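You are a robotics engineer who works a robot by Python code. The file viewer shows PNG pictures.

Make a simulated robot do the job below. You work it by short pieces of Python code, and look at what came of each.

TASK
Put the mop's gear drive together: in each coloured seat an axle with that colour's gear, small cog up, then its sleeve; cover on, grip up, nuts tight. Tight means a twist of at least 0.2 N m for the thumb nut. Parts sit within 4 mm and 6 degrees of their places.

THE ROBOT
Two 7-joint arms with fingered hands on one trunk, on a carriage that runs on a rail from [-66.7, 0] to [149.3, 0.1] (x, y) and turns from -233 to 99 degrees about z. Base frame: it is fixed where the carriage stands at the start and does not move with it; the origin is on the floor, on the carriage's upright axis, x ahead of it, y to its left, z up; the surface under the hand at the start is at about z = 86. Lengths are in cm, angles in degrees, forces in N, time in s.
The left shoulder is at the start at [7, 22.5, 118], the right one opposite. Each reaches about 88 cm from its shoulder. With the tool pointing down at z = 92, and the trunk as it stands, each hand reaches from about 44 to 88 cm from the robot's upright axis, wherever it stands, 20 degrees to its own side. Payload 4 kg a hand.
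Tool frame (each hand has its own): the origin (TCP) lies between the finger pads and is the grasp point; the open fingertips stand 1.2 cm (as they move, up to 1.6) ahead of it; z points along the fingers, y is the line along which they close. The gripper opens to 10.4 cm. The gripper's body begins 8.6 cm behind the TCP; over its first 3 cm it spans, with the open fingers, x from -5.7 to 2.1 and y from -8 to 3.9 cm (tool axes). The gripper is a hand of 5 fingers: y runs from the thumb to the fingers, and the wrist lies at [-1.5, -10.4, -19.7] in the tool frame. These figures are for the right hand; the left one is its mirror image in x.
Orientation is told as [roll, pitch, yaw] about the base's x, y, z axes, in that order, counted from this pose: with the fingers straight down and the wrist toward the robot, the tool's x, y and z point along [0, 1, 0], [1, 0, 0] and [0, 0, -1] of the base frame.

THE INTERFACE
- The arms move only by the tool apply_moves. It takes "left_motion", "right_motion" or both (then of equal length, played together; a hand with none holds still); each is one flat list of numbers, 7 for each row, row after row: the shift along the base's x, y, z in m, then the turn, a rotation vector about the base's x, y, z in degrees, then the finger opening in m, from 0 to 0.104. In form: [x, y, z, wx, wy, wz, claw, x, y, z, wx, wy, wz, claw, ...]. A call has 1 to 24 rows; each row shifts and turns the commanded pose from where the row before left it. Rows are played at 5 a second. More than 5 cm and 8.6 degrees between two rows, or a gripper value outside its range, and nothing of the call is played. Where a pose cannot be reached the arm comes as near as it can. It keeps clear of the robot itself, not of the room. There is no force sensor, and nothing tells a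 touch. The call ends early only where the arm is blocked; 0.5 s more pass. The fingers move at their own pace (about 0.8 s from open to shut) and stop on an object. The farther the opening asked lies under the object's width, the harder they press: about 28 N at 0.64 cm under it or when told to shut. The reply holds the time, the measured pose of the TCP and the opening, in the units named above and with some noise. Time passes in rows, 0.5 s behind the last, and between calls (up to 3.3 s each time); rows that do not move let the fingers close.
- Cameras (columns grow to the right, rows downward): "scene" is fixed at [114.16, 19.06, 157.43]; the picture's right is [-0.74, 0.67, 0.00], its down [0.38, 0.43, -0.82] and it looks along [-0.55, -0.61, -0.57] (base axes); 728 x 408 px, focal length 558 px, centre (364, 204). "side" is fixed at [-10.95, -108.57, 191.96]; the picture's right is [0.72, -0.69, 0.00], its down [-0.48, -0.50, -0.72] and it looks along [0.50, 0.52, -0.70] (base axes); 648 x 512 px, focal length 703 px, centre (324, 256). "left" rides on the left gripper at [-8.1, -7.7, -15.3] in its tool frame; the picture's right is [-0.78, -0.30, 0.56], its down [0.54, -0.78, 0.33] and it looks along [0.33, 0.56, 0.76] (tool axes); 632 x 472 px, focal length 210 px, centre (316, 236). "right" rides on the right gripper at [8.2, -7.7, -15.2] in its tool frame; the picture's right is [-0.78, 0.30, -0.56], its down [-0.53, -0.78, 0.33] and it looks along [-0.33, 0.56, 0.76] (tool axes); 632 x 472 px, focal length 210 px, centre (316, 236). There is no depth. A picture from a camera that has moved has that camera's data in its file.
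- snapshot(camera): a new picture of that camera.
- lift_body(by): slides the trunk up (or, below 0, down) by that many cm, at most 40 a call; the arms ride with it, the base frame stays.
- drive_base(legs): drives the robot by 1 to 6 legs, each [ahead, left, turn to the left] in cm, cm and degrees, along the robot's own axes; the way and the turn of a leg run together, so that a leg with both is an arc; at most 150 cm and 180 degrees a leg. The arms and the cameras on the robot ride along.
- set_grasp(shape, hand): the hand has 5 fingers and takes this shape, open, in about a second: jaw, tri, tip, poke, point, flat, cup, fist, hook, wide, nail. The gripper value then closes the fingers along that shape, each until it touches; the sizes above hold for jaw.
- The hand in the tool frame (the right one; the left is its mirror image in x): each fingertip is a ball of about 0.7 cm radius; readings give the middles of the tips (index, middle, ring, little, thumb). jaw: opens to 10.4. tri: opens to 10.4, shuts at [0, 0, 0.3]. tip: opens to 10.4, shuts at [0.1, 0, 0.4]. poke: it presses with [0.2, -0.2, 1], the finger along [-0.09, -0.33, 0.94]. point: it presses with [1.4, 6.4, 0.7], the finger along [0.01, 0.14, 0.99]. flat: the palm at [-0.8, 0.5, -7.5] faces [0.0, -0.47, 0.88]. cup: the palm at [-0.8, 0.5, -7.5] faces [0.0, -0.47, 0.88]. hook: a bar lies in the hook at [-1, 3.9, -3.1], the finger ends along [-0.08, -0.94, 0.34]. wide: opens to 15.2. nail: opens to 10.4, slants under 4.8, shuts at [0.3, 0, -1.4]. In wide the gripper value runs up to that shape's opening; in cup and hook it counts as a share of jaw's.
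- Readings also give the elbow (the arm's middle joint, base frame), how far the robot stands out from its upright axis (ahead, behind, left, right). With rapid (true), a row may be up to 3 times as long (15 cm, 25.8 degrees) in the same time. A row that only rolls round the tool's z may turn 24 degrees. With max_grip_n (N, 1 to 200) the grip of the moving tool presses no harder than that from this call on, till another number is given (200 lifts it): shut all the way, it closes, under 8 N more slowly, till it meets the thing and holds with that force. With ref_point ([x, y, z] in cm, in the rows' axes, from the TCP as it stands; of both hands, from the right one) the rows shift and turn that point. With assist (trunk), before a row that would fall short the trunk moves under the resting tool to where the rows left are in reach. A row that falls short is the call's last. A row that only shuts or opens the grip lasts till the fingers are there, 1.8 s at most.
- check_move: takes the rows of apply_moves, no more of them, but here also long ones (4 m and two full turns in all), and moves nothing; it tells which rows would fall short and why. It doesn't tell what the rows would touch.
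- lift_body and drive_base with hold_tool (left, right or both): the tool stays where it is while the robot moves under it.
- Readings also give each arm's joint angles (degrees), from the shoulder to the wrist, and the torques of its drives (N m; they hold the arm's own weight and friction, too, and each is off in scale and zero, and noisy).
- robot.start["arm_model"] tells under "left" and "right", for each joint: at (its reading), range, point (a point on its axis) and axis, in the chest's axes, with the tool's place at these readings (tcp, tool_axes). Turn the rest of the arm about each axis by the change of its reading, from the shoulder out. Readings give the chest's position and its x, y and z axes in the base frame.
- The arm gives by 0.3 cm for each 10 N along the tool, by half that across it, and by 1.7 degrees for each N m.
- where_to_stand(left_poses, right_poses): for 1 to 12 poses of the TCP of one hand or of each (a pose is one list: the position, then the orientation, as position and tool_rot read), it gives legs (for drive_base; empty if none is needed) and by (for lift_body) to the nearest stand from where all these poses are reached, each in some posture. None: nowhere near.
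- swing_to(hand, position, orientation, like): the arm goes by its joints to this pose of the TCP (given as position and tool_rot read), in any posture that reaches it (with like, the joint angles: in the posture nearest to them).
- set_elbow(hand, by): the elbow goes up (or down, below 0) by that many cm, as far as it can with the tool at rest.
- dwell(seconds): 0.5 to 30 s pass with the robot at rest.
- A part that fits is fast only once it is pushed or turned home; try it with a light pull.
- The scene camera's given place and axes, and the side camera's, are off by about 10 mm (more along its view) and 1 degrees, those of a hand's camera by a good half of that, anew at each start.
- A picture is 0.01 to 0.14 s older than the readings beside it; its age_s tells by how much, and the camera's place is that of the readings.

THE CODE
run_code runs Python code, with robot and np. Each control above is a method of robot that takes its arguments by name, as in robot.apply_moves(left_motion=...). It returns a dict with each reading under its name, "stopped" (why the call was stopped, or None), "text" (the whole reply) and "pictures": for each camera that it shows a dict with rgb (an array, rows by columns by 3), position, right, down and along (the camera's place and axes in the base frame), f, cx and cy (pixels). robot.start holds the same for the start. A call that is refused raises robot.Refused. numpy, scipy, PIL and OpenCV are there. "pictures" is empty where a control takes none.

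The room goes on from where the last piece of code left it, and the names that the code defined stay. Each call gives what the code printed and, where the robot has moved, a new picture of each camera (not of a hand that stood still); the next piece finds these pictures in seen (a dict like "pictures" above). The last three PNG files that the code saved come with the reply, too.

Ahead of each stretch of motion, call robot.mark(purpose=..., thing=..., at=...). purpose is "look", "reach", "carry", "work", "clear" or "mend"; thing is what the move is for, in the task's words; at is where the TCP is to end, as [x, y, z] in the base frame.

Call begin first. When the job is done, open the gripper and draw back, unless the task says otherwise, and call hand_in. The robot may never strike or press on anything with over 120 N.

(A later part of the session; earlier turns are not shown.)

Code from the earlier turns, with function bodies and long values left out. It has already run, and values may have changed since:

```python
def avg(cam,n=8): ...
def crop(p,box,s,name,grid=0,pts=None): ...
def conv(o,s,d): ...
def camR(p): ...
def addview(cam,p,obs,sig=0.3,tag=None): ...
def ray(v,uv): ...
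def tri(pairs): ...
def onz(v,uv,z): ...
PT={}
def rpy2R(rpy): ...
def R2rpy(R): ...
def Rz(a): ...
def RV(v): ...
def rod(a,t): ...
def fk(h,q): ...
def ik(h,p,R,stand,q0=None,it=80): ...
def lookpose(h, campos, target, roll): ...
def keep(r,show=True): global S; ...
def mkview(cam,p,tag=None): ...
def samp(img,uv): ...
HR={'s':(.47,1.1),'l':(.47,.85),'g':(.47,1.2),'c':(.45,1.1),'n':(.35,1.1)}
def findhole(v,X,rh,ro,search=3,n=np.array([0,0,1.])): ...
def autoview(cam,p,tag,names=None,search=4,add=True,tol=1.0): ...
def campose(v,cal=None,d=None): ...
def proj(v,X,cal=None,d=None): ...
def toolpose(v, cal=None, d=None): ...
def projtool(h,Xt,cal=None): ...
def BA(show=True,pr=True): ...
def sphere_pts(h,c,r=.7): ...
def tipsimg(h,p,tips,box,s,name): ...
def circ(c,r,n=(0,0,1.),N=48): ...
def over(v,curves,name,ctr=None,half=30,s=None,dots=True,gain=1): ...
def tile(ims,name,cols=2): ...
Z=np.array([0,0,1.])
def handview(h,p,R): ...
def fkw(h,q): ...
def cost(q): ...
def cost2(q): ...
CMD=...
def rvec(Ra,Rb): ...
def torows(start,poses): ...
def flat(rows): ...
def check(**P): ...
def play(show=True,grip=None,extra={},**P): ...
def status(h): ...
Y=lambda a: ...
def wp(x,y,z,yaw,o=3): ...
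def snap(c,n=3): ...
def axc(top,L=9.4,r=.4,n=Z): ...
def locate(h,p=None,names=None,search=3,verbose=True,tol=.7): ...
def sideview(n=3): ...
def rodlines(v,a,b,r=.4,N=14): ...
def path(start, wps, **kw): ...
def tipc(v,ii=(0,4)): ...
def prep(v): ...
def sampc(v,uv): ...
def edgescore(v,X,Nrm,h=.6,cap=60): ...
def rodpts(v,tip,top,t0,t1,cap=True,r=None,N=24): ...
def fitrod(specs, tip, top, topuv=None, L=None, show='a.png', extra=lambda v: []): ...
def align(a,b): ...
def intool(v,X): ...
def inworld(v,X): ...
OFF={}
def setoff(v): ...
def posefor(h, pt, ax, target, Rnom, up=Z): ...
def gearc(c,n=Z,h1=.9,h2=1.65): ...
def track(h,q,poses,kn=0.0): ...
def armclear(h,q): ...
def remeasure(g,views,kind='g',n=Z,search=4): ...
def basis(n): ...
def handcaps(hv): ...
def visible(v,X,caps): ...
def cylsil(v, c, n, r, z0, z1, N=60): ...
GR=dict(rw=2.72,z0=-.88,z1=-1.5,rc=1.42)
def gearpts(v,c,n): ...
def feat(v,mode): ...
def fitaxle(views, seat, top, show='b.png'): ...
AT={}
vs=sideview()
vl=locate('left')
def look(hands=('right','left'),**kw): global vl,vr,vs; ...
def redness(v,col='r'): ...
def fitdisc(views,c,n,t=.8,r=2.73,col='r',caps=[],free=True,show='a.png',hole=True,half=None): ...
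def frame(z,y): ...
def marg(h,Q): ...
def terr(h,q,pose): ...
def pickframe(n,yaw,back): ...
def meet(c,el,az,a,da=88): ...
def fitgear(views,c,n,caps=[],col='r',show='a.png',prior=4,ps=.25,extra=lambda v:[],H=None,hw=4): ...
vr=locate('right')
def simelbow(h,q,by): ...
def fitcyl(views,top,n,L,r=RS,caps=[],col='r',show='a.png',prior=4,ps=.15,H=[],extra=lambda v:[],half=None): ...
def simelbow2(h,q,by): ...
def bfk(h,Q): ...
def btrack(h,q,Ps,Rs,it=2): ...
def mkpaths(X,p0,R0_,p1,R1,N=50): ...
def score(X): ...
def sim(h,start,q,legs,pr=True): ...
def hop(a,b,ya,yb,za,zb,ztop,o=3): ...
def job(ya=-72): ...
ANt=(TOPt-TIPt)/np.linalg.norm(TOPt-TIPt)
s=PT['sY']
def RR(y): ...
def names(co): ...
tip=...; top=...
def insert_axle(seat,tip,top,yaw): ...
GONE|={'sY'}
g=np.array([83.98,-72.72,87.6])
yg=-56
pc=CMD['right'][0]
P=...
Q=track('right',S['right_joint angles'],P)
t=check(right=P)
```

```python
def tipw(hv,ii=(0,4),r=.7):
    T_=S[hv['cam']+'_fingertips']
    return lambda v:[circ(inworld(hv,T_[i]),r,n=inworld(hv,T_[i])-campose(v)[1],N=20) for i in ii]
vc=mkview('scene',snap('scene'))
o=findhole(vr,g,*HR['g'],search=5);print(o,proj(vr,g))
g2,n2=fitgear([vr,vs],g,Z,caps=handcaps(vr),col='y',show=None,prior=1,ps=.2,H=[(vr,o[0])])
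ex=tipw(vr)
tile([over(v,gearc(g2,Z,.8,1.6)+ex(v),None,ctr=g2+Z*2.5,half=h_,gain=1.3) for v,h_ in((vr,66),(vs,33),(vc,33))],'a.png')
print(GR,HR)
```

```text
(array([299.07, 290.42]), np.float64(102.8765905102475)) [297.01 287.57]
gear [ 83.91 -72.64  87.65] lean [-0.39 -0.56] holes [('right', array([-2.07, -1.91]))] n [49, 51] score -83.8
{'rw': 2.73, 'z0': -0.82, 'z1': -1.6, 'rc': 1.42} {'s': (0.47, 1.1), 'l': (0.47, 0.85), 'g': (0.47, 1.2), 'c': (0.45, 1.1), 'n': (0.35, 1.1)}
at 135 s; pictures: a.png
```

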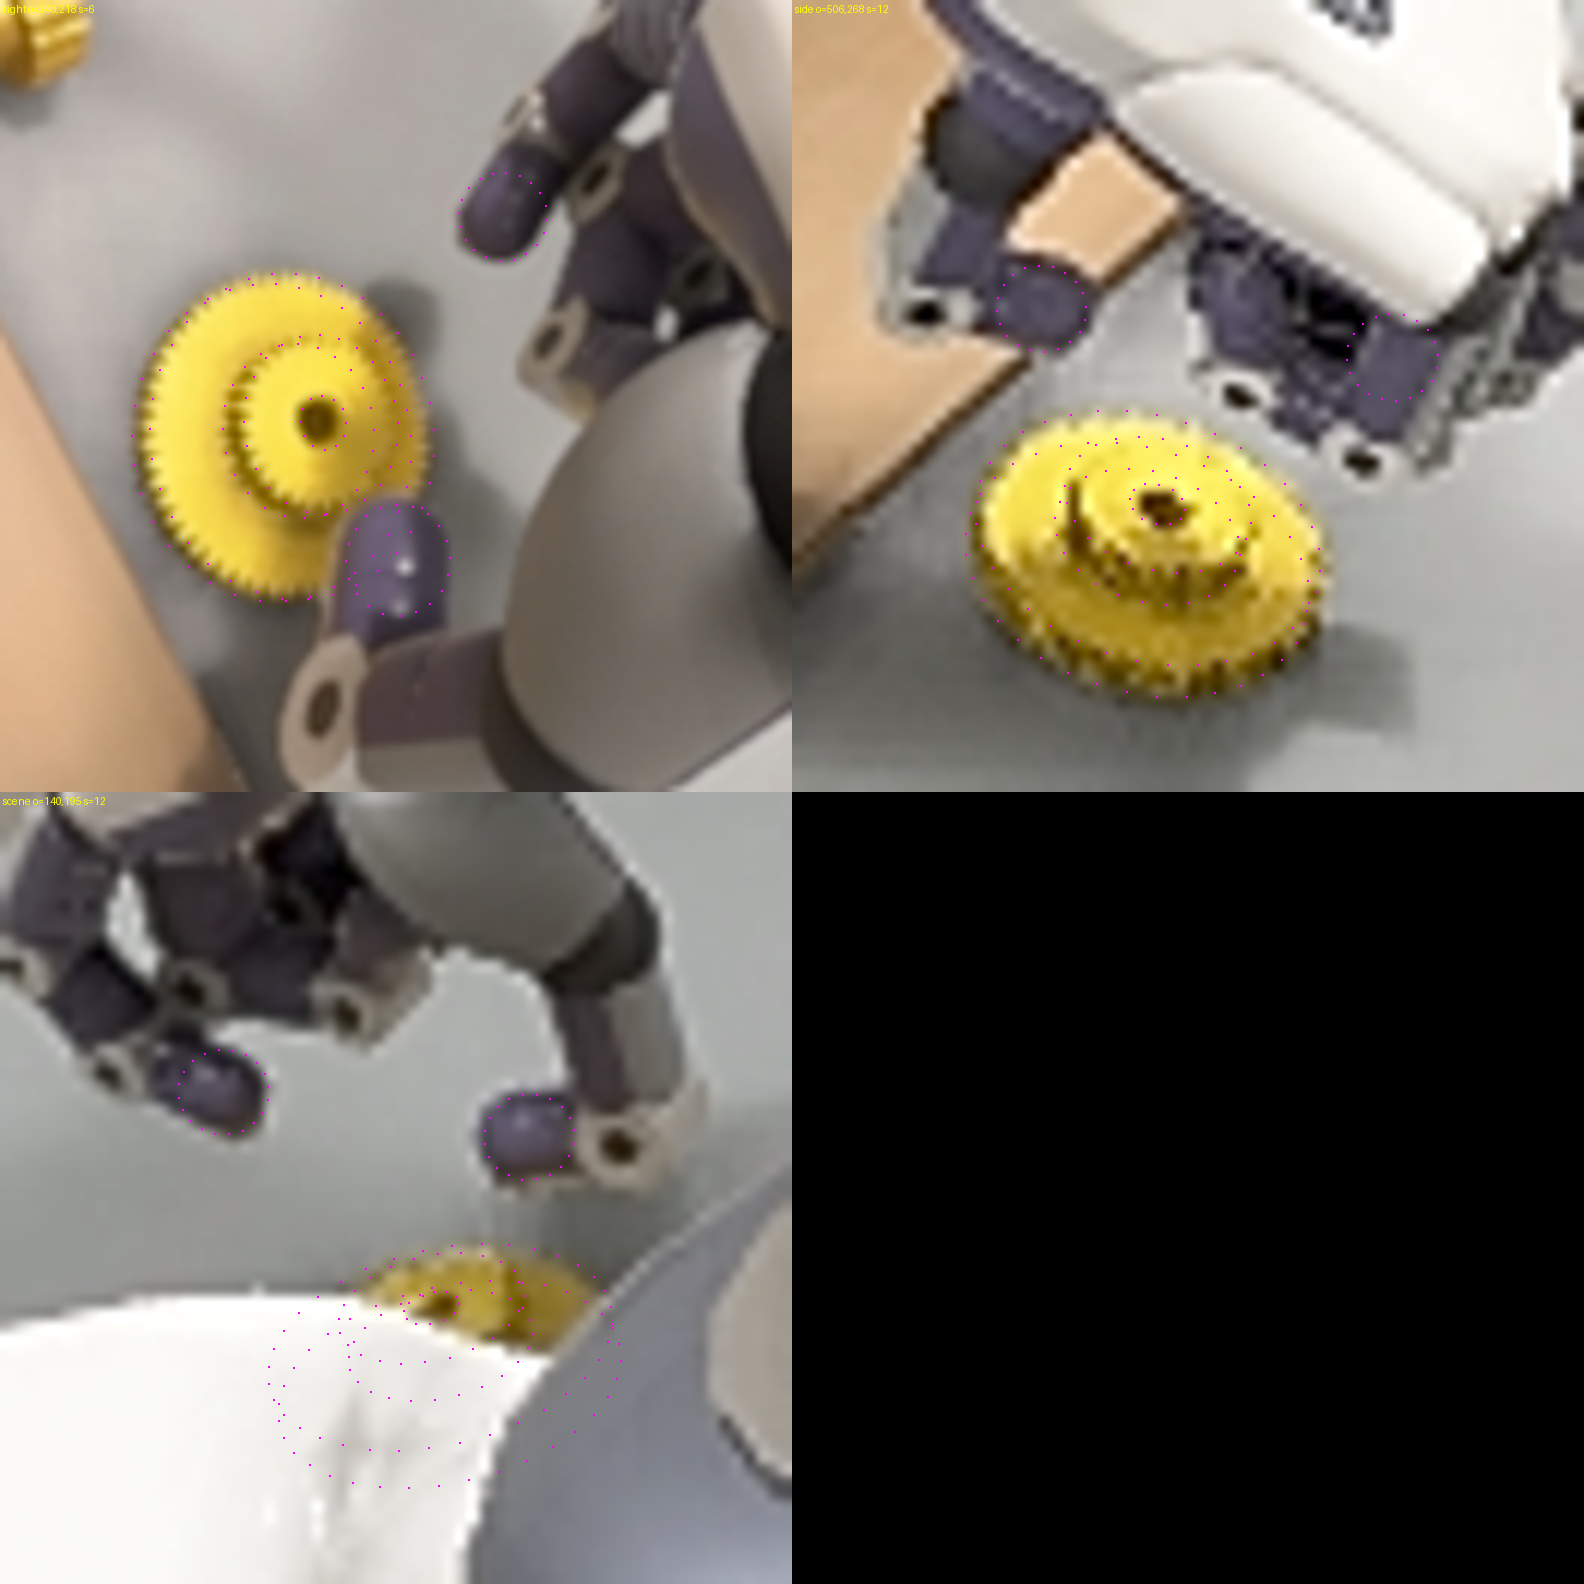

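```python
def cr(v,c,half,s_,xy,off=(0,0)):
    u=proj(v,c);return np.array([int(u[0]-half)+(xy[0]-off[0])/s_,int(u[1]-half)+(xy[1]-off[1])/s_])
c_=g2+Z*2.5
pairs={'midDIP':((548,342),(345,1015)),'midPIP':((595,180),(190,990)),'thumbIP':((322,708),(620,1147)),'idxDIP':((515,122),(110,1075))}
for k,(ur,uc) in pairs.items():
    a_=cr(vr,c_,66,6,ur);b_=cr(vc,c_,33,12,uc,(0,792));X=tri([(vr,a_),(vc,b_)]);print(k,intool(vr,X),proj(vr,X)-a_,proj(vc,X)-b_)
b_=cr(vs,c_,33,12,(925,313),(792,0));t_,d_=ray(vs,b_);print('thumb IP side',[intool(vr,t_+d_*k) for k in np.linspace(-1,1,3)+np.linalg.norm(t_-inworld(vr,[-.8,-4.8,-1.8]))])
for xy in((1240,395),(1362,462)):
    b_=cr(vs,c_,33,12,xy,(792,0));t_,d_=ray(vs,b_);print([intool(vr,t_+d_*k).round(1) for k in np.linspace(-3,3,4)+np.linalg.norm(t_-inworld(vr,[-3,0,-2.5]))])
print(tri([(vr,cr(vr,c_,66,6,(317,419))),(vs,cr(vs,c_,33,12,(1161,509),(792,0))),(vc,cr(vc,c_,33,12,(438,1305),(0,792)))]))
```

```text
midDIP [-0.04  0.19 -3.29] [-0.03 -0.23] [ 0.1  -0.01]
midPIP [-0.11  3.06 -3.22] [ 0.14 -0.53] [0.25 0.08]
thumbIP [ 0.88 -5.04 -2.24] [0.11 0.23] [-0.08  0.04]
idxDIP [ 0.78  4.22 -1.86] [ 0.42 -1.24] [0.64 0.24]
thumb IP side [array([-1.44, -4.9 , -2.57]), array([-0.74, -4.78, -1.86]), array([-0.05, -4.65, -1.15])]
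[array([-4.6, -0.5, -5. ]), array([-3.2, -0.2, -3.6]), array([-1.9,  0.1, -2.2]), array([-0.5,  0.4, -0.8])]
[array([-5.4,  1.3, -4.8]), array([-4. ,  1.7, -3.3]), array([-2.7,  2. , -1.9]), array([-1.3,  2.4, -0.5])]
[ 83.91 -72.66  87.6 ]
at 135 s; pictures: none, as the robot has not moved
```

```python
g=np.array([83.92,-72.67,87.6]);setoff(vr)
NPt=np.array([.17,-.05,-1.45]);th=np.radians(12);NAx=np.array([np.sin(th),0,-np.cos(th)])
pg,Rg=posefor('right',NPt,NAx,g-Z*.33,Y(yg));print(pg,R2rpy(Rg))
P=path(CMD['right'],[(pg+Z*1.3,Rg,3.5)],vmax=1.6,wmax=5)
P+=path(list(P[-1]),[(pg,Rg,3.5)],vmax=.6,acc=.6)
Q=track('right',S['right_joint angles'],P);print(len(P),Q[-1].round(),marg('right',Q))
t=check(right=P);print(t[:300])
if t.startswith('every row') and marg('right',Q)>3:
    r=play(right=P)
    look();vc=mkview('scene',snap('scene'));ex=tipw(vr)
    print([inworld(vr,S['right_fingertips'][i])-g for i in(0,4)])
    tile([over(v,gearc(g,Z,.8,1.6)[:2]+ex(v),None,ctr=g+Z*.5,half=h_,gain=1.3) for v,h_ in((vr,66),(vs,33))],'a.png')
```

```text
[ 83.99 -72.56  85.93] [ 11.67   0.19 -55.81]
7 [-66. 147.  48.  88. -10.  11. 132.] 0.0
right hand would fall short: row 3, 4, 6 (row 3: the arm is stretched; short by 0.5 cm and 2.0 degrees; the last pose is in reach with the trunk moved by -5.0 cm; with assist the robot looks for a place from which the rows are in reach)
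right fingertips at the last pose, as now bent (base frame): [[
at 135 s; pictures: scene, side
```

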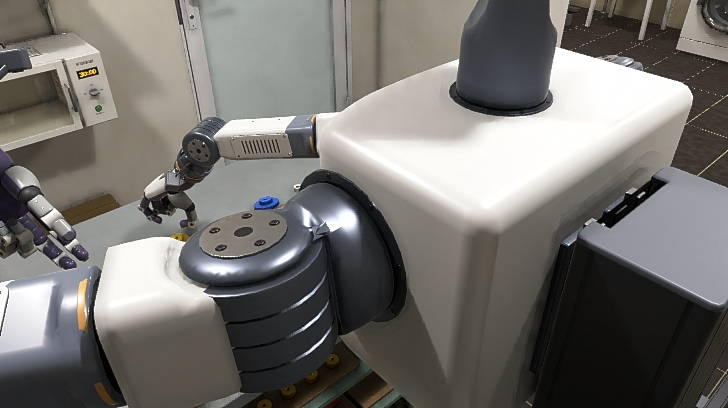

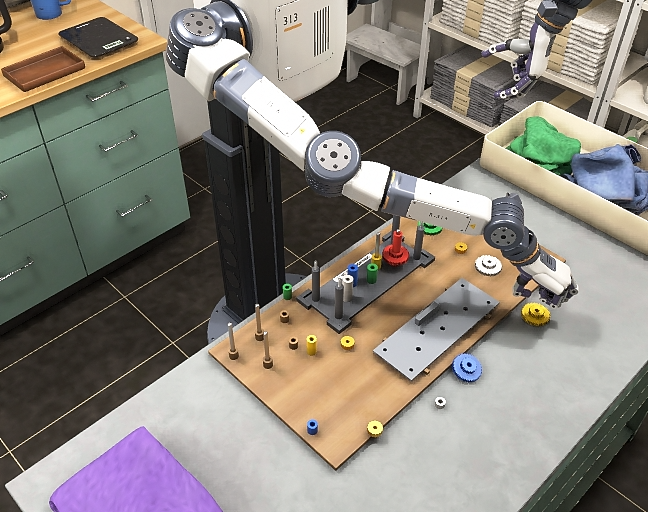

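```python
for th_ in (12,8):
  NAx=np.array([np.sin(np.radians(th_)),0,-np.cos(np.radians(th_))])
  for yy in (-66,-76,-86,-96):
    pg,Rg=posefor('right',NPt,NAx,g-Z*.33,Y(yy))
    P=path(CMD['right'],[(pg+Z*2,Rg,3.5)],vmax=1.6,wmax=7);P+=path(list(P[-1]),[(pg,Rg,3.5)],vmax=.7,acc=.6)
    Q=track('right',S['right_joint angles'],P);print(th_,yy,len(P),Q[-1].round(),marg('right',Q).round(1),np.linalg.norm(fkw('right',Q[-1])[0]-pg).round(2))
```

```text
12 -66 7 [ 65. -13. -60.   7.  72. -35. -12.] 4.9 0.01
12 -76 8 [ 62.  -6. -69.  25.  54. -36.  22.] 16.7 0.0
12 -86 10 [ 61.  -5. -72.  30.  42. -39.  45.] 17.5 0.0
12 -96 11 [ 61.  -7. -74.  31.  33. -43.  62.] 16.4 0.0
8 -66 7 [ 64. -10. -66.  16.  64. -36.  -0.] 12.9 0.0
8 -76 8 [ 62.  -7. -72.  25.  50. -37.  26.] 15.8 0.0
8 -86 10 [ 62.  -7. -74.  28.  40. -41.  46.] 15.6 0.0
8 -96 11 [ 62.  -9. -76.  28.  32. -45.  61.] 13.6 0.0
at 135 s; pictures: none, as the robot has not moved
```

```python
yg=-78;NAx=np.array([np.sin(th),0,-np.cos(th)])
pg,Rg=posefor('right',NPt,NAx,g-Z*.33,Y(yg));print(pg,R2rpy(Rg))
P=path(CMD['right'],[(pg+Z*1.8,Rg,3.5)],vmax=2.5,wmax=7.5);P+=path(list(P[-1]),[(pg,Rg,3.5)],vmax=.6,acc=.6)
t=check(right=P);print(len(P),t[:60])
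if t.startswith('every row'):
    r=play(right=P)
    look();vc=mkview('scene',snap('scene'));ex=tipw(vr)
    print([inworld(vr,S['right_fingertips'][i])-g for i in(0,4)])
    tile([over(v,gearc(g,Z,.8,1.6)[:2]+ex(v),None,ctr=g+Z*.5,half=h_,gain=1.3) for v,h_ in((vr,66),(vs,33))],'a.png')
```

```text
[ 83.99 -72.62  85.93] [ 11.67   0.19 -77.81]
9 every row is in reach
right fingertips at the last pose, as 
t 137.6 right pos [ 84.11 -72.73  86.31] err [ 0.12 -0.11  0.38] rot [11.9, 0.0, -77.8] rerr [-0.14 -0.26  0.01] open 3.47 
  tips [[0.2, 2.5, -1.28], [-0.83, -0.39, -4.73], [-2.55, -0.6, -5.61], [-3.71, -0.76, -6.23], [0.2, -2.46, -1.47]] 
  q [64.3, -5.6, -80.1, 26.2, 61.1, -34.3, 29.1] tau [19.73, -3.63, 1.1, 0.94, 0.17, 0.22, -0.03]
right too few points ['cA', 'gY']
  tool [ 84.   -72.63  86.1 ] [ 11.72   0.27 -77.84] off [ 0.01 -0.01  0.17] [ 0.09 -0.03 -0.03]
left kept ['cB', 'cY', 'gG', 'gW', 'lG', 'n1', 'n2', 'sB', 'sG', 'sW'] rms 0.27 d [ 0.   -0.06 -0.09 -0.08 -0.01 -0.03]
  tool [106.47 -39.83 117.67] [-20.07  53.21 -94.2 ] off [0.03 0.23 0.1 ] [-0.05 -0.11  0.04]
[array([ 0.55, -2.43, -0.22]), array([-0.54,  2.41, -0.01])]
at 138 s; pictures: scene, right, side, a.png
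```

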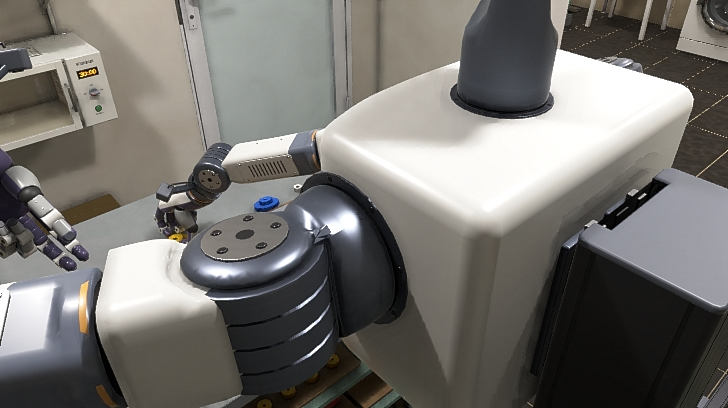

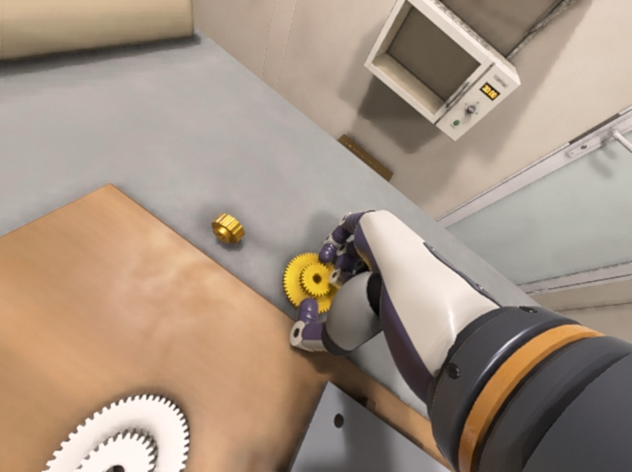

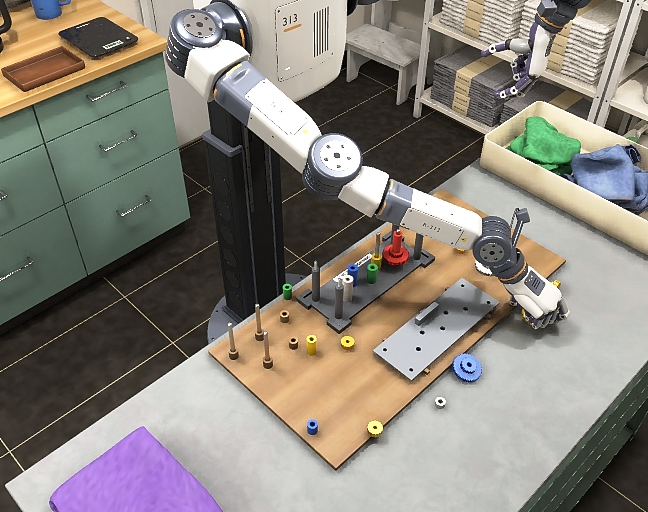

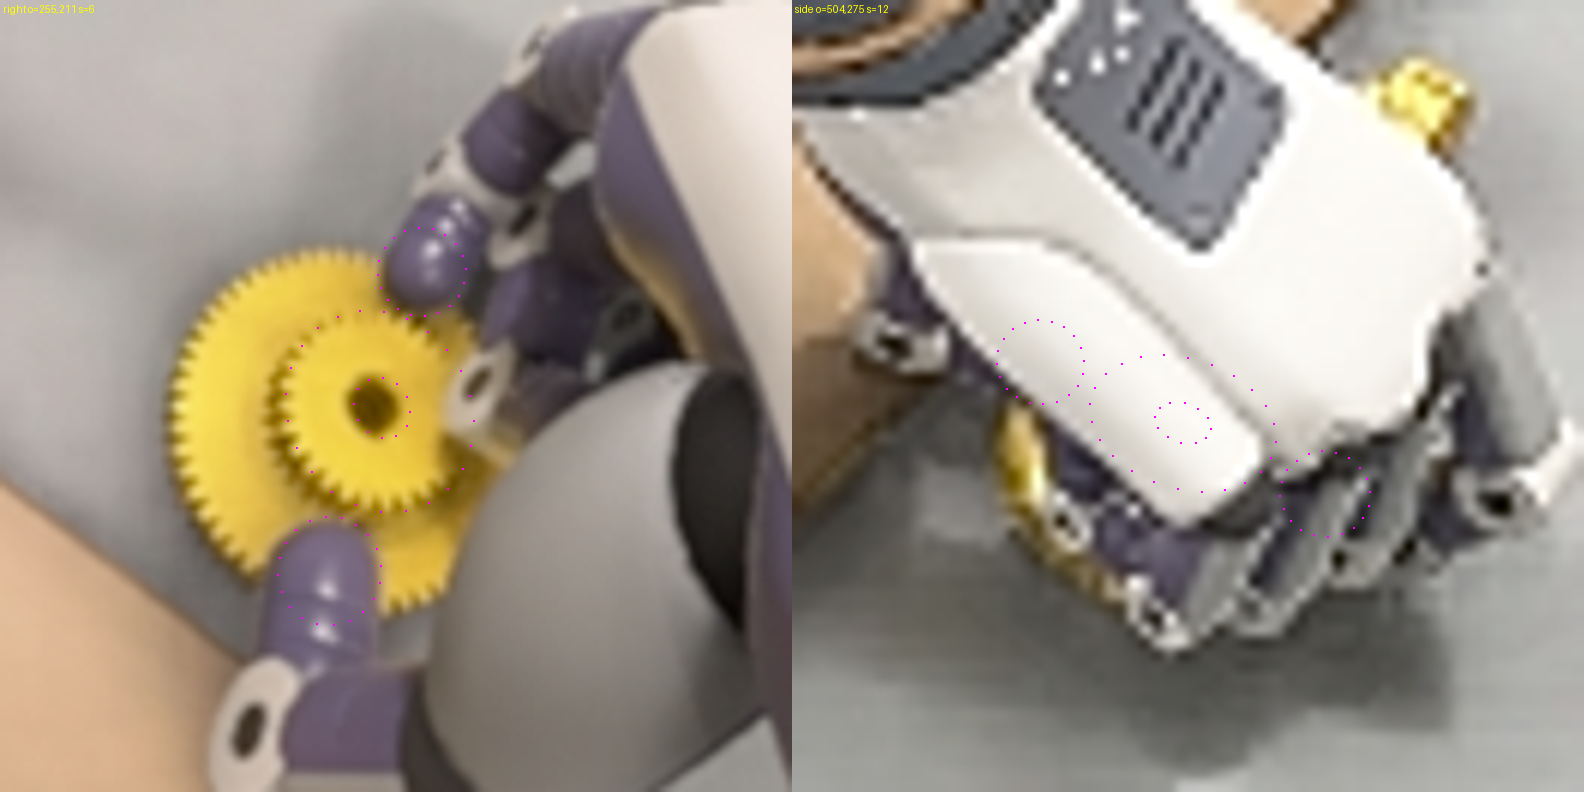

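```python
r=play(right=[(pg,Rg,0)],grip=5)
va=locate('right')
robot.mark(purpose='carry',thing='yellow gear',at=[69.9,-42.3,90.8])
r=play(right=[(pg+Z*k,Rg,0) for k in(.7,1.5,2.3,2.9)])
look();ex=tipw(vr)
gc=inworld(vr,intool(va,g))
tile([over(va,gearc(g,Z,.8,1.6)[:2],None,ctr=g,half=44,gain=1.3)]+[over(v,gearc(gc,Z,.8,1.6)[:2]+ex(v),None,ctr=gc,half=h_,gain=1.3) for v,h_ in((vr,44),(vs,33),(mkview('scene',snap('scene')),33))],'a.png')
```

```text
t 138.9 right pos [ 84.14 -72.74  86.26] err [ 0.15 -0.12  0.33] rot [11.9, -0.1, -77.8] rerr [-0.23 -0.29  0.01] open 2.13 
  tips [[0.36, 1.71, -1.27], [-0.85, -0.41, -5.31], [-2.5, -0.65, -5.92], [-3.64, -0.83, -6.6], [0.29, -2.17, -1.48]] 
  q [64.2, -5.6, -80.2, 26.3, 60.9, -34.2, 29.4] tau [19.83, -2.12, 1.16, 1.32, 0.0, 0.44, 0.07]
right too few points ['cA', 'gY']
  tool [ 83.99 -72.64  86.05] [ 11.84   0.02 -77.89] off [ 0.   -0.02  0.12] [-0.13 -0.2  -0.08]
t 140.2 right pos [ 84.03 -72.66  88.77] err [ 0.04 -0.04 -0.06] rot [11.8, -0.1, -77.8] rerr [-0.25 -0.19  0.01] open 2.16 
  tips [[0.22, 1.76, -1.31], [-0.92, -0.22, -5.4], [-2.6, -0.65, -6.12], [-3.61, -0.67, -6.67], [0.29, -2.17, -1.48]] 
  q [65.9, -1.7, -80.8, 35.2, 57.5, -38.4, 35.6] tau [23.8, -3.27, 3.6, 1.49, 0.19, 0.61, 0.07]
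right too few points ['cA', 'gW']
  tool [ 84.08 -72.62  88.72] [ 11.66   0.05 -77.74] off [ 0.09 -0.01 -0.11] [-0.14 -0.02  0.07]
left kept ['cB', 'cY', 'gG', 'gW', 'lG', 'n1', 'n2', 'sB', 'sG', 'sW'] rms 0.16 d [-0.11 -0.03 -0.06 -0.02 -0.01 -0.06]
  tool [106.46 -39.94 117.66] [-20.05  53.32 -94.14] off [0.01 0.12 0.09] [ 0.06 -0.13  0.07]
at 140 s; pictures: scene, right, side, a.png
```

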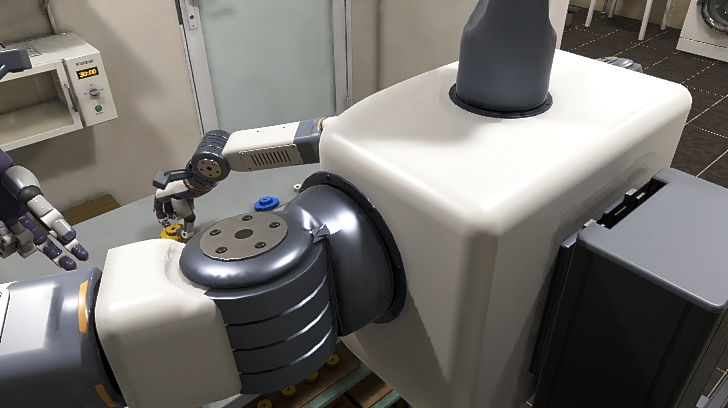

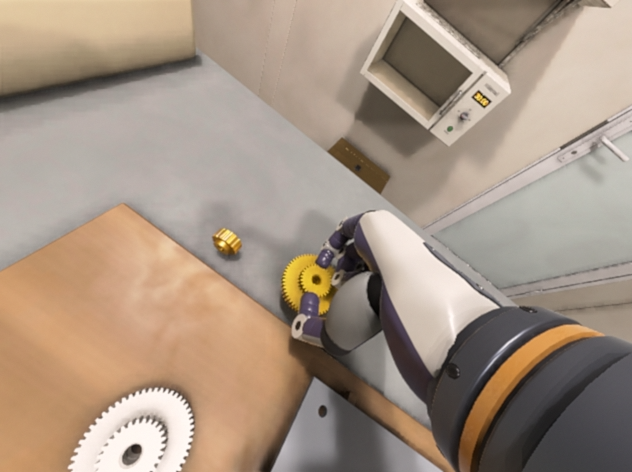

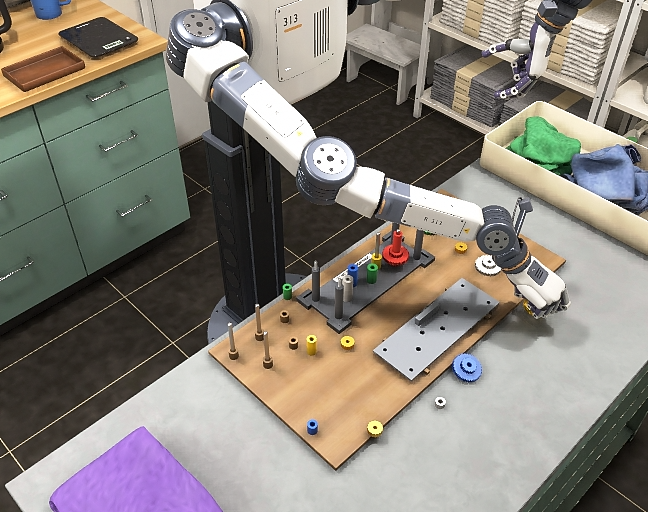

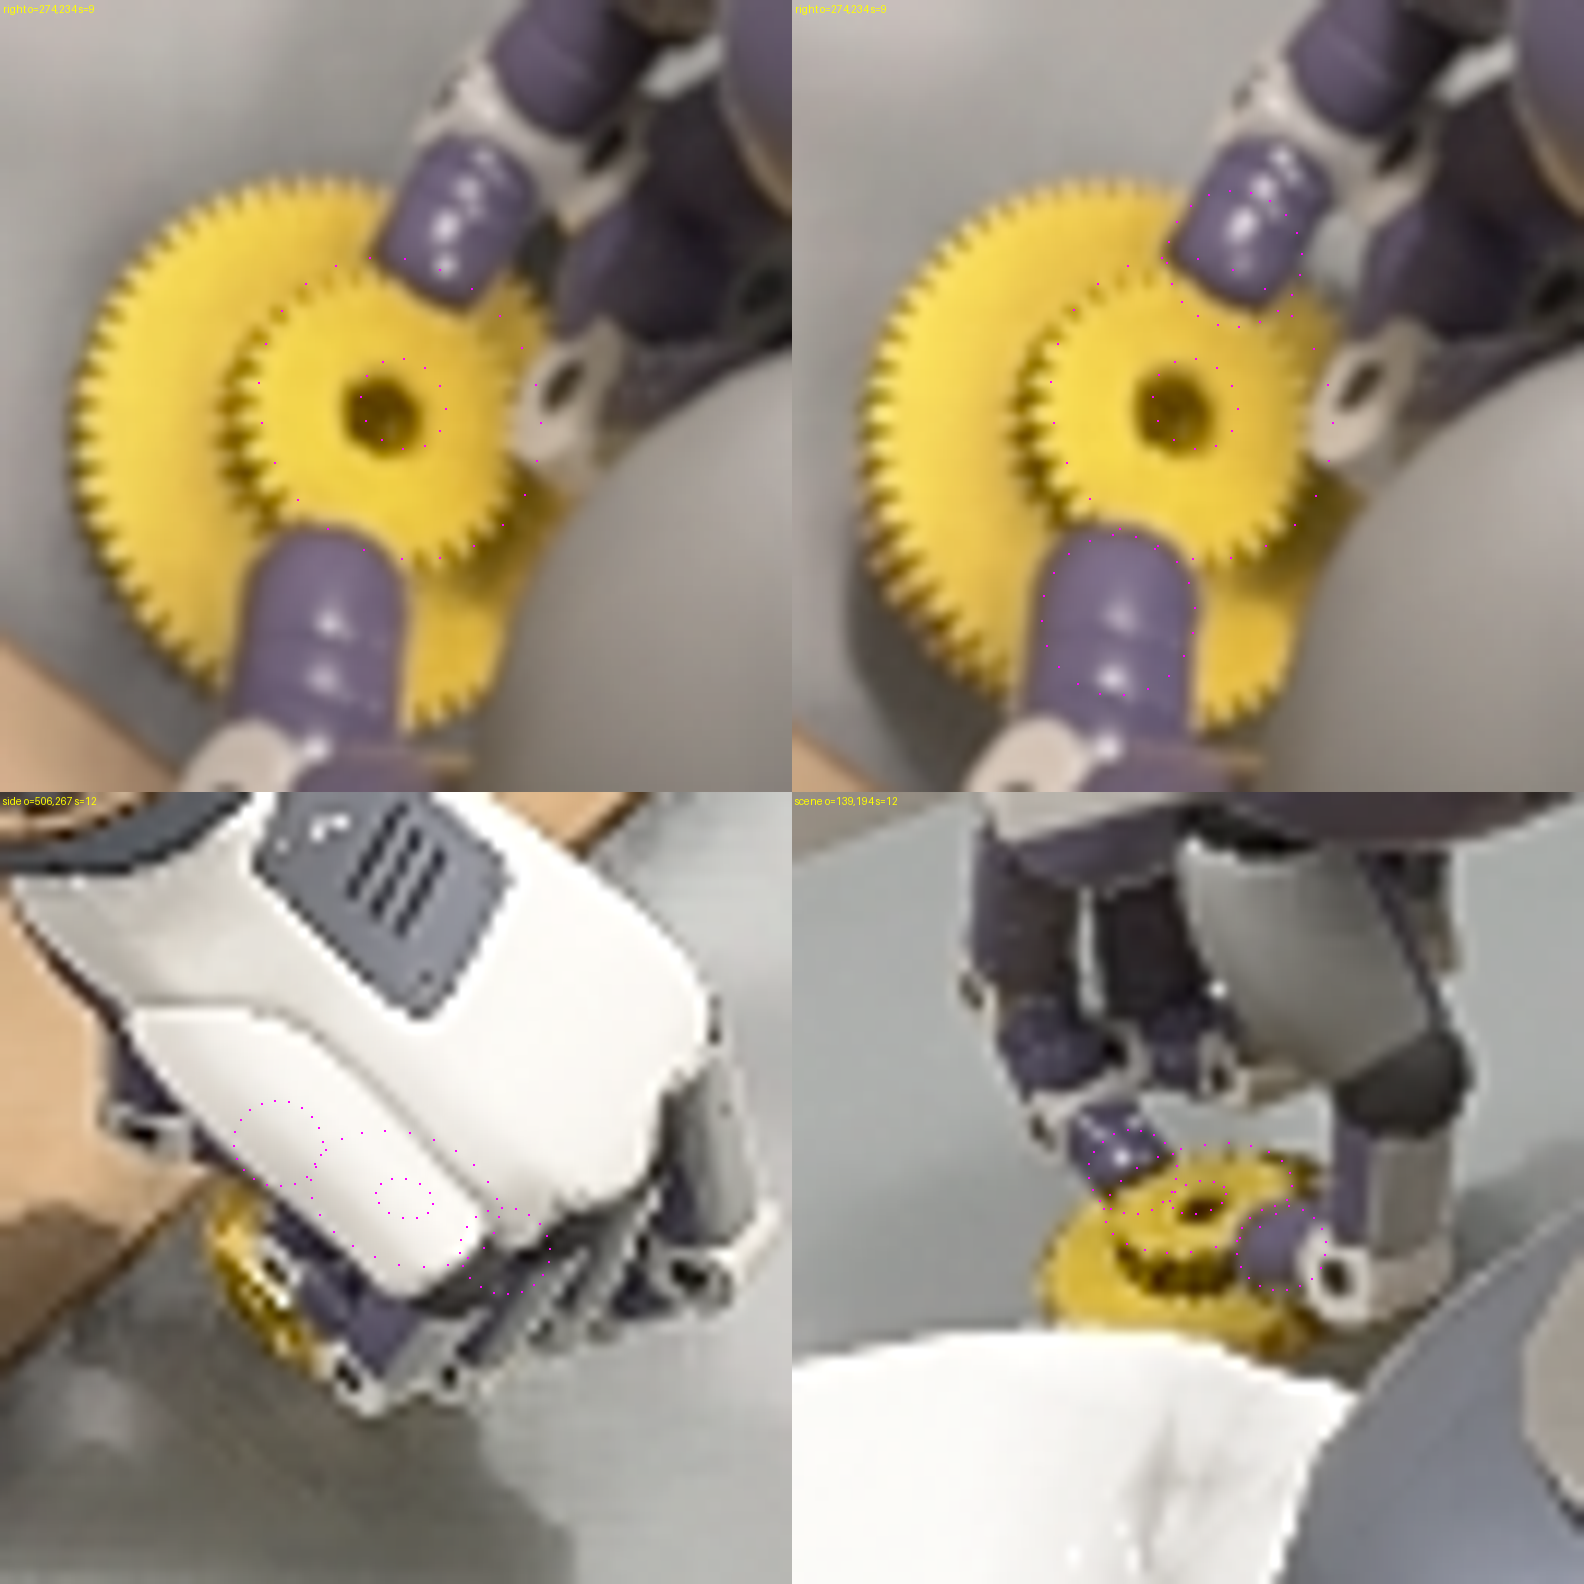

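```python
vb=vr
look();vc=mkview('scene',snap('scene'))
for v in (va,vb,vr):
    print(findhole(v,inworld(v,intool(va,g)),*HR['g'],search=5))
def nailcaps(hv):
    T_=np.array(S[hv['cam']+'_fingertips']);i,t=T_[0],T_[4]
    C=[(i,i+[0,1.6,-.5],.85),(i+[0,1.6,-.5],i+[.3,2.8,-2.8],1),(i+[.3,2.8,-2.8],np.array([1,2.5,-8.]),1.2),(t,t+[0,-2.2,-.7],.85),(t+[0,-2.2,-.7],np.array([0,-3.6,-5.5]),1.2),(np.array([0,-3.4,-5.5]),np.array([-.3,-4,-9]),2.)]
    for x_ in(-.9,-2.6,-4.2): C+=[(np.array([x_,.2,-3.3]),np.array([x_,3,-3.3]),1.),(np.array([x_,3,-3.3]),np.array([x_,2.2,-8]),1.2),(np.array([x_,.2,-3.3]),np.array([x_,-.4,-5.3]),1.)]
    C+=[(np.array([x_,2,-8.5]),np.array([x_*.7,-5,-13]),1.9) for x_ in(1,-1.5,-4)]
    return [(inworld(hv,a),inworld(hv,b),r_) for a,b,r_ in C]
gc,gn=fitgear([vr,vc],inworld(vr,intool(va,g)),Z,caps=nailcaps(vr),col='y',prior=3,ps=.2,show='a.png')
print(intool(vr,gc),gn@vr['tR'],NAx)
```

```text
right too few points ['cA', 'gW']
  tool [ 84.08 -72.62  88.72] [ 11.66   0.05 -77.74] off [ 0.09 -0.01 -0.11] [-0.14 -0.02  0.07]
left kept ['cB', 'cY', 'gG', 'gW', 'lG', 'n1', 'n2', 'sB', 'sG', 'sW'] rms 0.16 d [-0.11 -0.03 -0.06 -0.02 -0.01 -0.06]
  tool [106.46 -39.94 117.66] [-20.05  53.31 -94.14] off [0.01 0.12 0.09] [ 0.06 -0.13  0.08]
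(array([316.56, 280.07]), np.float64(136.45282024359523))
(array([316.61, 279.75]), np.float64(130.5418626750395))
(array([316.61, 279.74]), np.float64(123.32787810805532))
gear [ 84.1  -72.49  90.2 ] lean [-1.13 -1.32] holes [('right', array([0.32, 0.18])), ('scene', array([-0.66,  0.03]))] n [26, 33] score -37.6
[ 0.34 -0.13 -1.44] [ 0.18  0.02 -0.98] [ 0.21  0.   -0.98]
at 140 s; pictures: a.png
```

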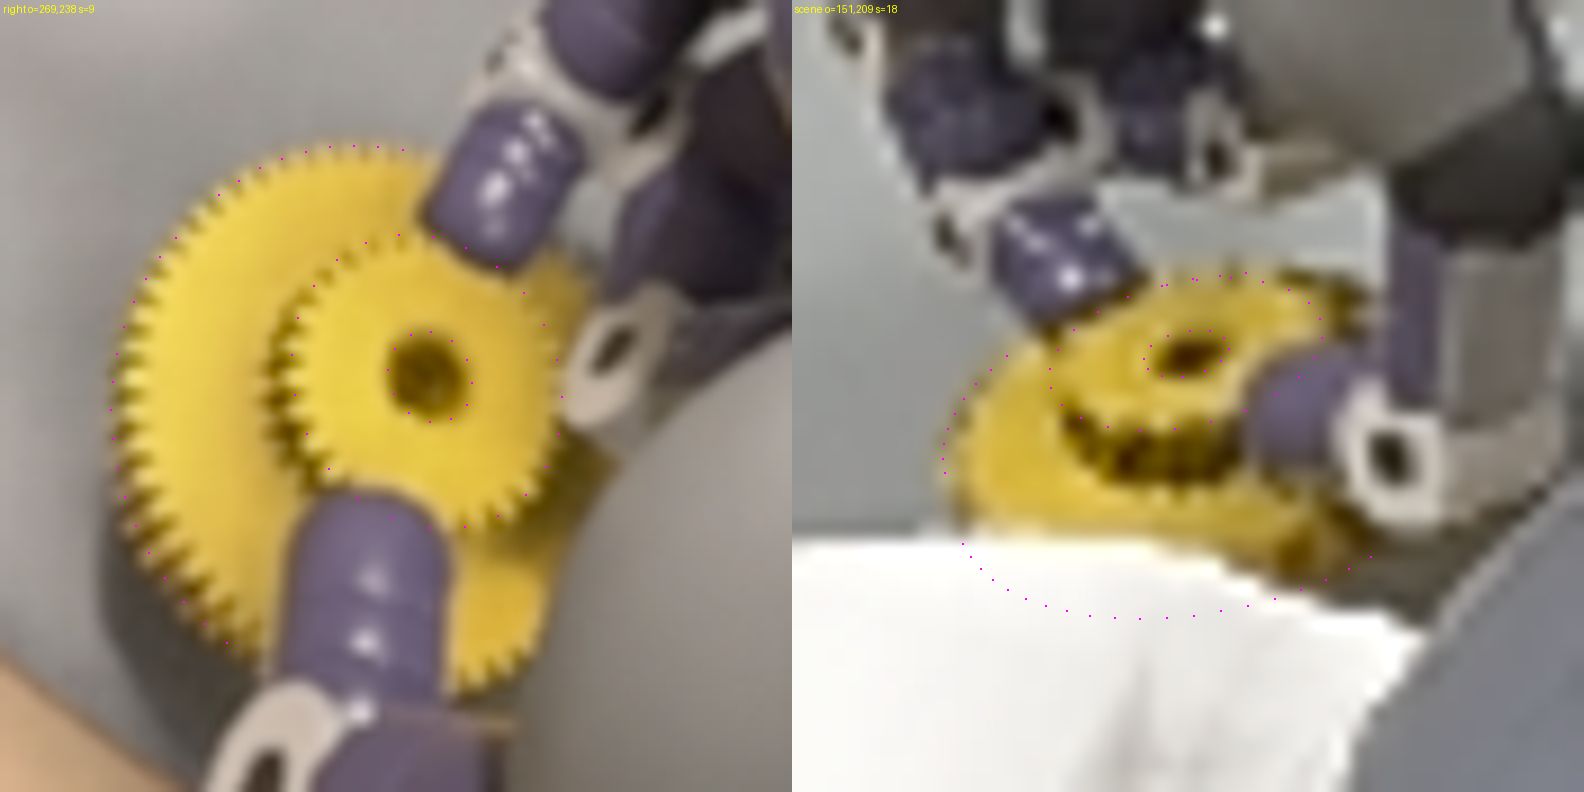

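```python
r=keep(robot.dwell(seconds=3),False);status('right')
look();vc=mkview('scene',snap('scene'))
print(findhole(vr,inworld(vr,intool(va,g)),*HR['g'],search=5))
import cv2
def shift(v1,v2,box):
    f=lambda v:(v['rgb'][box[1]:box[3],box[0]:box[2]].astype(np.float32)@np.array([.5,.5,-1],np.float32))
    a_,b_=f(v1),f(v2);W_=np.eye(2,3,dtype=np.float32)
    cc,W_=cv2.findTransformECC(a_,b_,W_,cv2.MOTION_TRANSLATION,(3,100,1e-5),None,1);return W_[:,2],cc
for box in((278,252,304,305),(305,270,330,290)): print(shift(vb,vr,box),shift(va,vb,box))
```

```text
t 143.2 right pos [ 84.05 -72.67  88.76] err [ 0.06 -0.05 -0.07] rot [11.9, -0.1, -77.8] rerr [-0.23 -0.29  0.01] open 2.19 
  tips [[0.22, 1.76, -1.31], [-0.92, -0.22, -5.4], [-2.6, -0.65, -6.12], [-3.54, -0.81, -6.71], [0.16, -2.09, -1.47]] 
  q [65.9, -1.7, -80.7, 35.1, 57.6, -38.3, 35.5] tau [23.38, -2.94, 3.24, 1.87, 0.11, 0.65, 0.09]
right too few points ['cA', 'gW']
  tool [ 84.1  -72.63  88.7 ] [ 11.7    0.06 -77.74] off [ 0.11 -0.01 -0.12] [-0.11 -0.06  0.07]
left kept ['cB', 'cY', 'gG', 'gW', 'lG', 'n1', 'n2', 'sB', 'sG', 'sW'] rms 0.12 d [-0.1  -0.03 -0.07 -0.03 -0.01 -0.06]
  tool [106.46 -39.94 117.66] [-20.03  53.33 -94.12] off [0.02 0.12 0.09] [ 0.07 -0.15  0.08]
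(array([316.77, 280.14]), np.float64(122.5553943355552))
(array([0.39, 0.28], dtype=float32), 0.9853092693929831) (array([-0.37,  0.36], dtype=float32), 0.9949495260882907)
(array([0.17, 0.33], dtype=float32), 0.9032515803228232) (array([ 0.01, -0.26], dtype=float32), 0.9523073058048641)
at 143 s; pictures: scene, side
```

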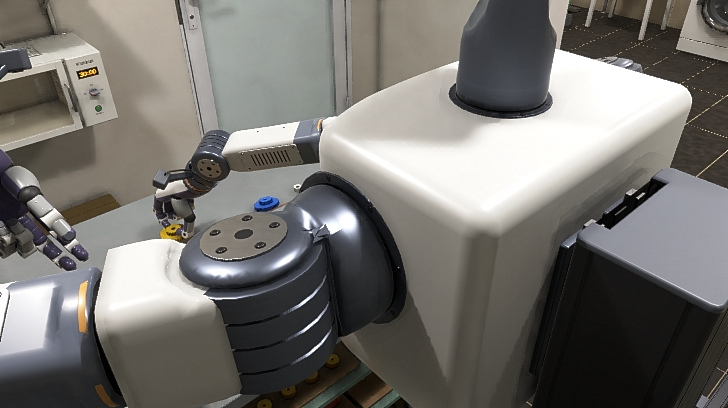

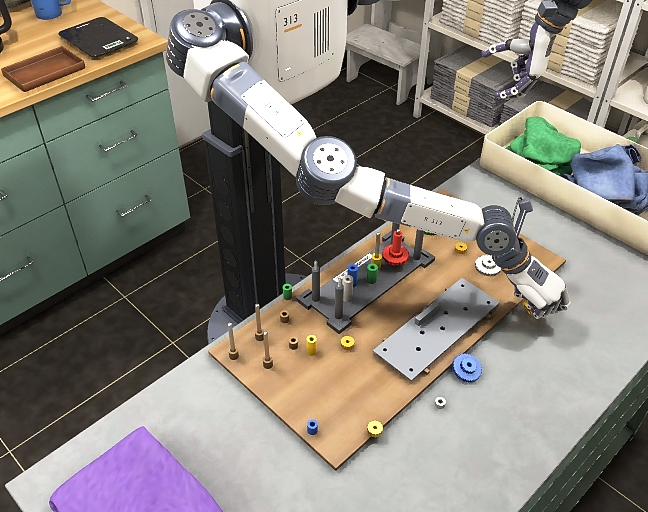

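```python
GTt=np.array([.3,-.14,-1.44]);GNt=np.array([.195,.01,-.98]);GNt/=np.linalg.norm(GNt)
OFF['right']=(np.array([.05,-.04,-.12]),np.eye(3))
def gpose(top,yaw): return posefor('right',GTt,GNt,top,Y(yaw))
ax=AT['Y'];yp=-88
ph,Rh=gpose([ax[0],ax[1],100.3],yp)
P=path(CMD['right'],[(*gpose([83,-71,94.5],-78),None),(*gpose([71.5,-50,101.5],-86),None),(*gpose([ax[0],ax[1]-.7,101.3],yp),None),(ph,Rh,None)],vmax=3.2,acc=1.2)
P2=path(list(P[-1]),[(ph-Z*8,Rh,None)])
Q=track('right',S['right_joint angles'],P+P2);print(len(P),Q[len(P)-1].round(),Q[-1].round(),marg('right',Q),min(armclear('right',q)[0] for q in Q))
t=check(right=P);print(t[:60])
if t.startswith('every row') and marg('right',Q)>3:
    r=play(right=P)
    GONE|={'gY'};look()
    gc,gn=fitgear([vr,vl,vs],inworld(vr,GTt),vr['tR']@GNt,caps=nailcaps(vr),col='y',prior=3,ps=.2,show='a.png')
    print(intool(vr,gc),gn@vr['tR'],'bottom',gc-gn*1.6,ax)
```

```text
15 [ 60.  48. -85. 135.  26. -79.  91.] [ 51.  46. -90. 127.  14. -71.  93.] 8.83831455343983 7.738360730446417
every row is in reach
right fingertips at the last pose, as 
t 146.5 right pos [ 69.95 -42.62  98.89] err [ 0.12 -0.11 -0.06] rot [11.6, -0.7, -87.9] rerr [-0.11 -0.35  0.16] open 2.26 
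  tips [[0.26, 1.67, -1.32], [-0.92, -0.22, -5.4], [-2.6, -0.65, -6.12], [-3.59, -0.7, -6.71], [0.16, -2.09, -1.47]] 
  q [61.1, 47.7, -86.2, 135.0, 26.7, -78.3, 91.9] tau [13.28, 2.56, 5.32, 2.22, -0.31, 0.21, 0.03]
right kept ['cA', 'cB', 'cG', 'cR', 'cY', 'gG', 'gW', 'lG', 'lW', 'n1'] rms 0.18 d [ 0.03 -0.17 -0.05  0.    0.03  0.03]
  tool [ 69.87 -42.57  98.87] [ 11.4   -0.56 -87.88] off [ 0.04 -0.06 -0.08] [ 0.02 -0.15  0.18]
left kept ['cB', 'cR', 'cY', 'gG', 'gW', 'n1', 'n2', 'sG'] rms 0.13 d [-0.1  -0.03  0.    0.02 -0.01 -0.07]
  tool [106.46 -39.94 117.59] [-20.08  53.28 -94.15] off [0.02 0.12 0.02] [ 0.02 -0.11  0.1 ]
gear [ 69.93 -42.4  100.35] lean [-1.05 -0.56] holes [('right', array([0.03, 0.21])), ('left', array([ 0.35, -0.06]))] n [27, 41, 4] score -47.7
[ 0.36 -0.15 -1.44] [ 0.18  0.02 -0.98] bottom [ 69.96 -42.39  98.75] [ 69.89 -42.39  97.35]
at 147 s; pictures: scene, right, side, a.png
```

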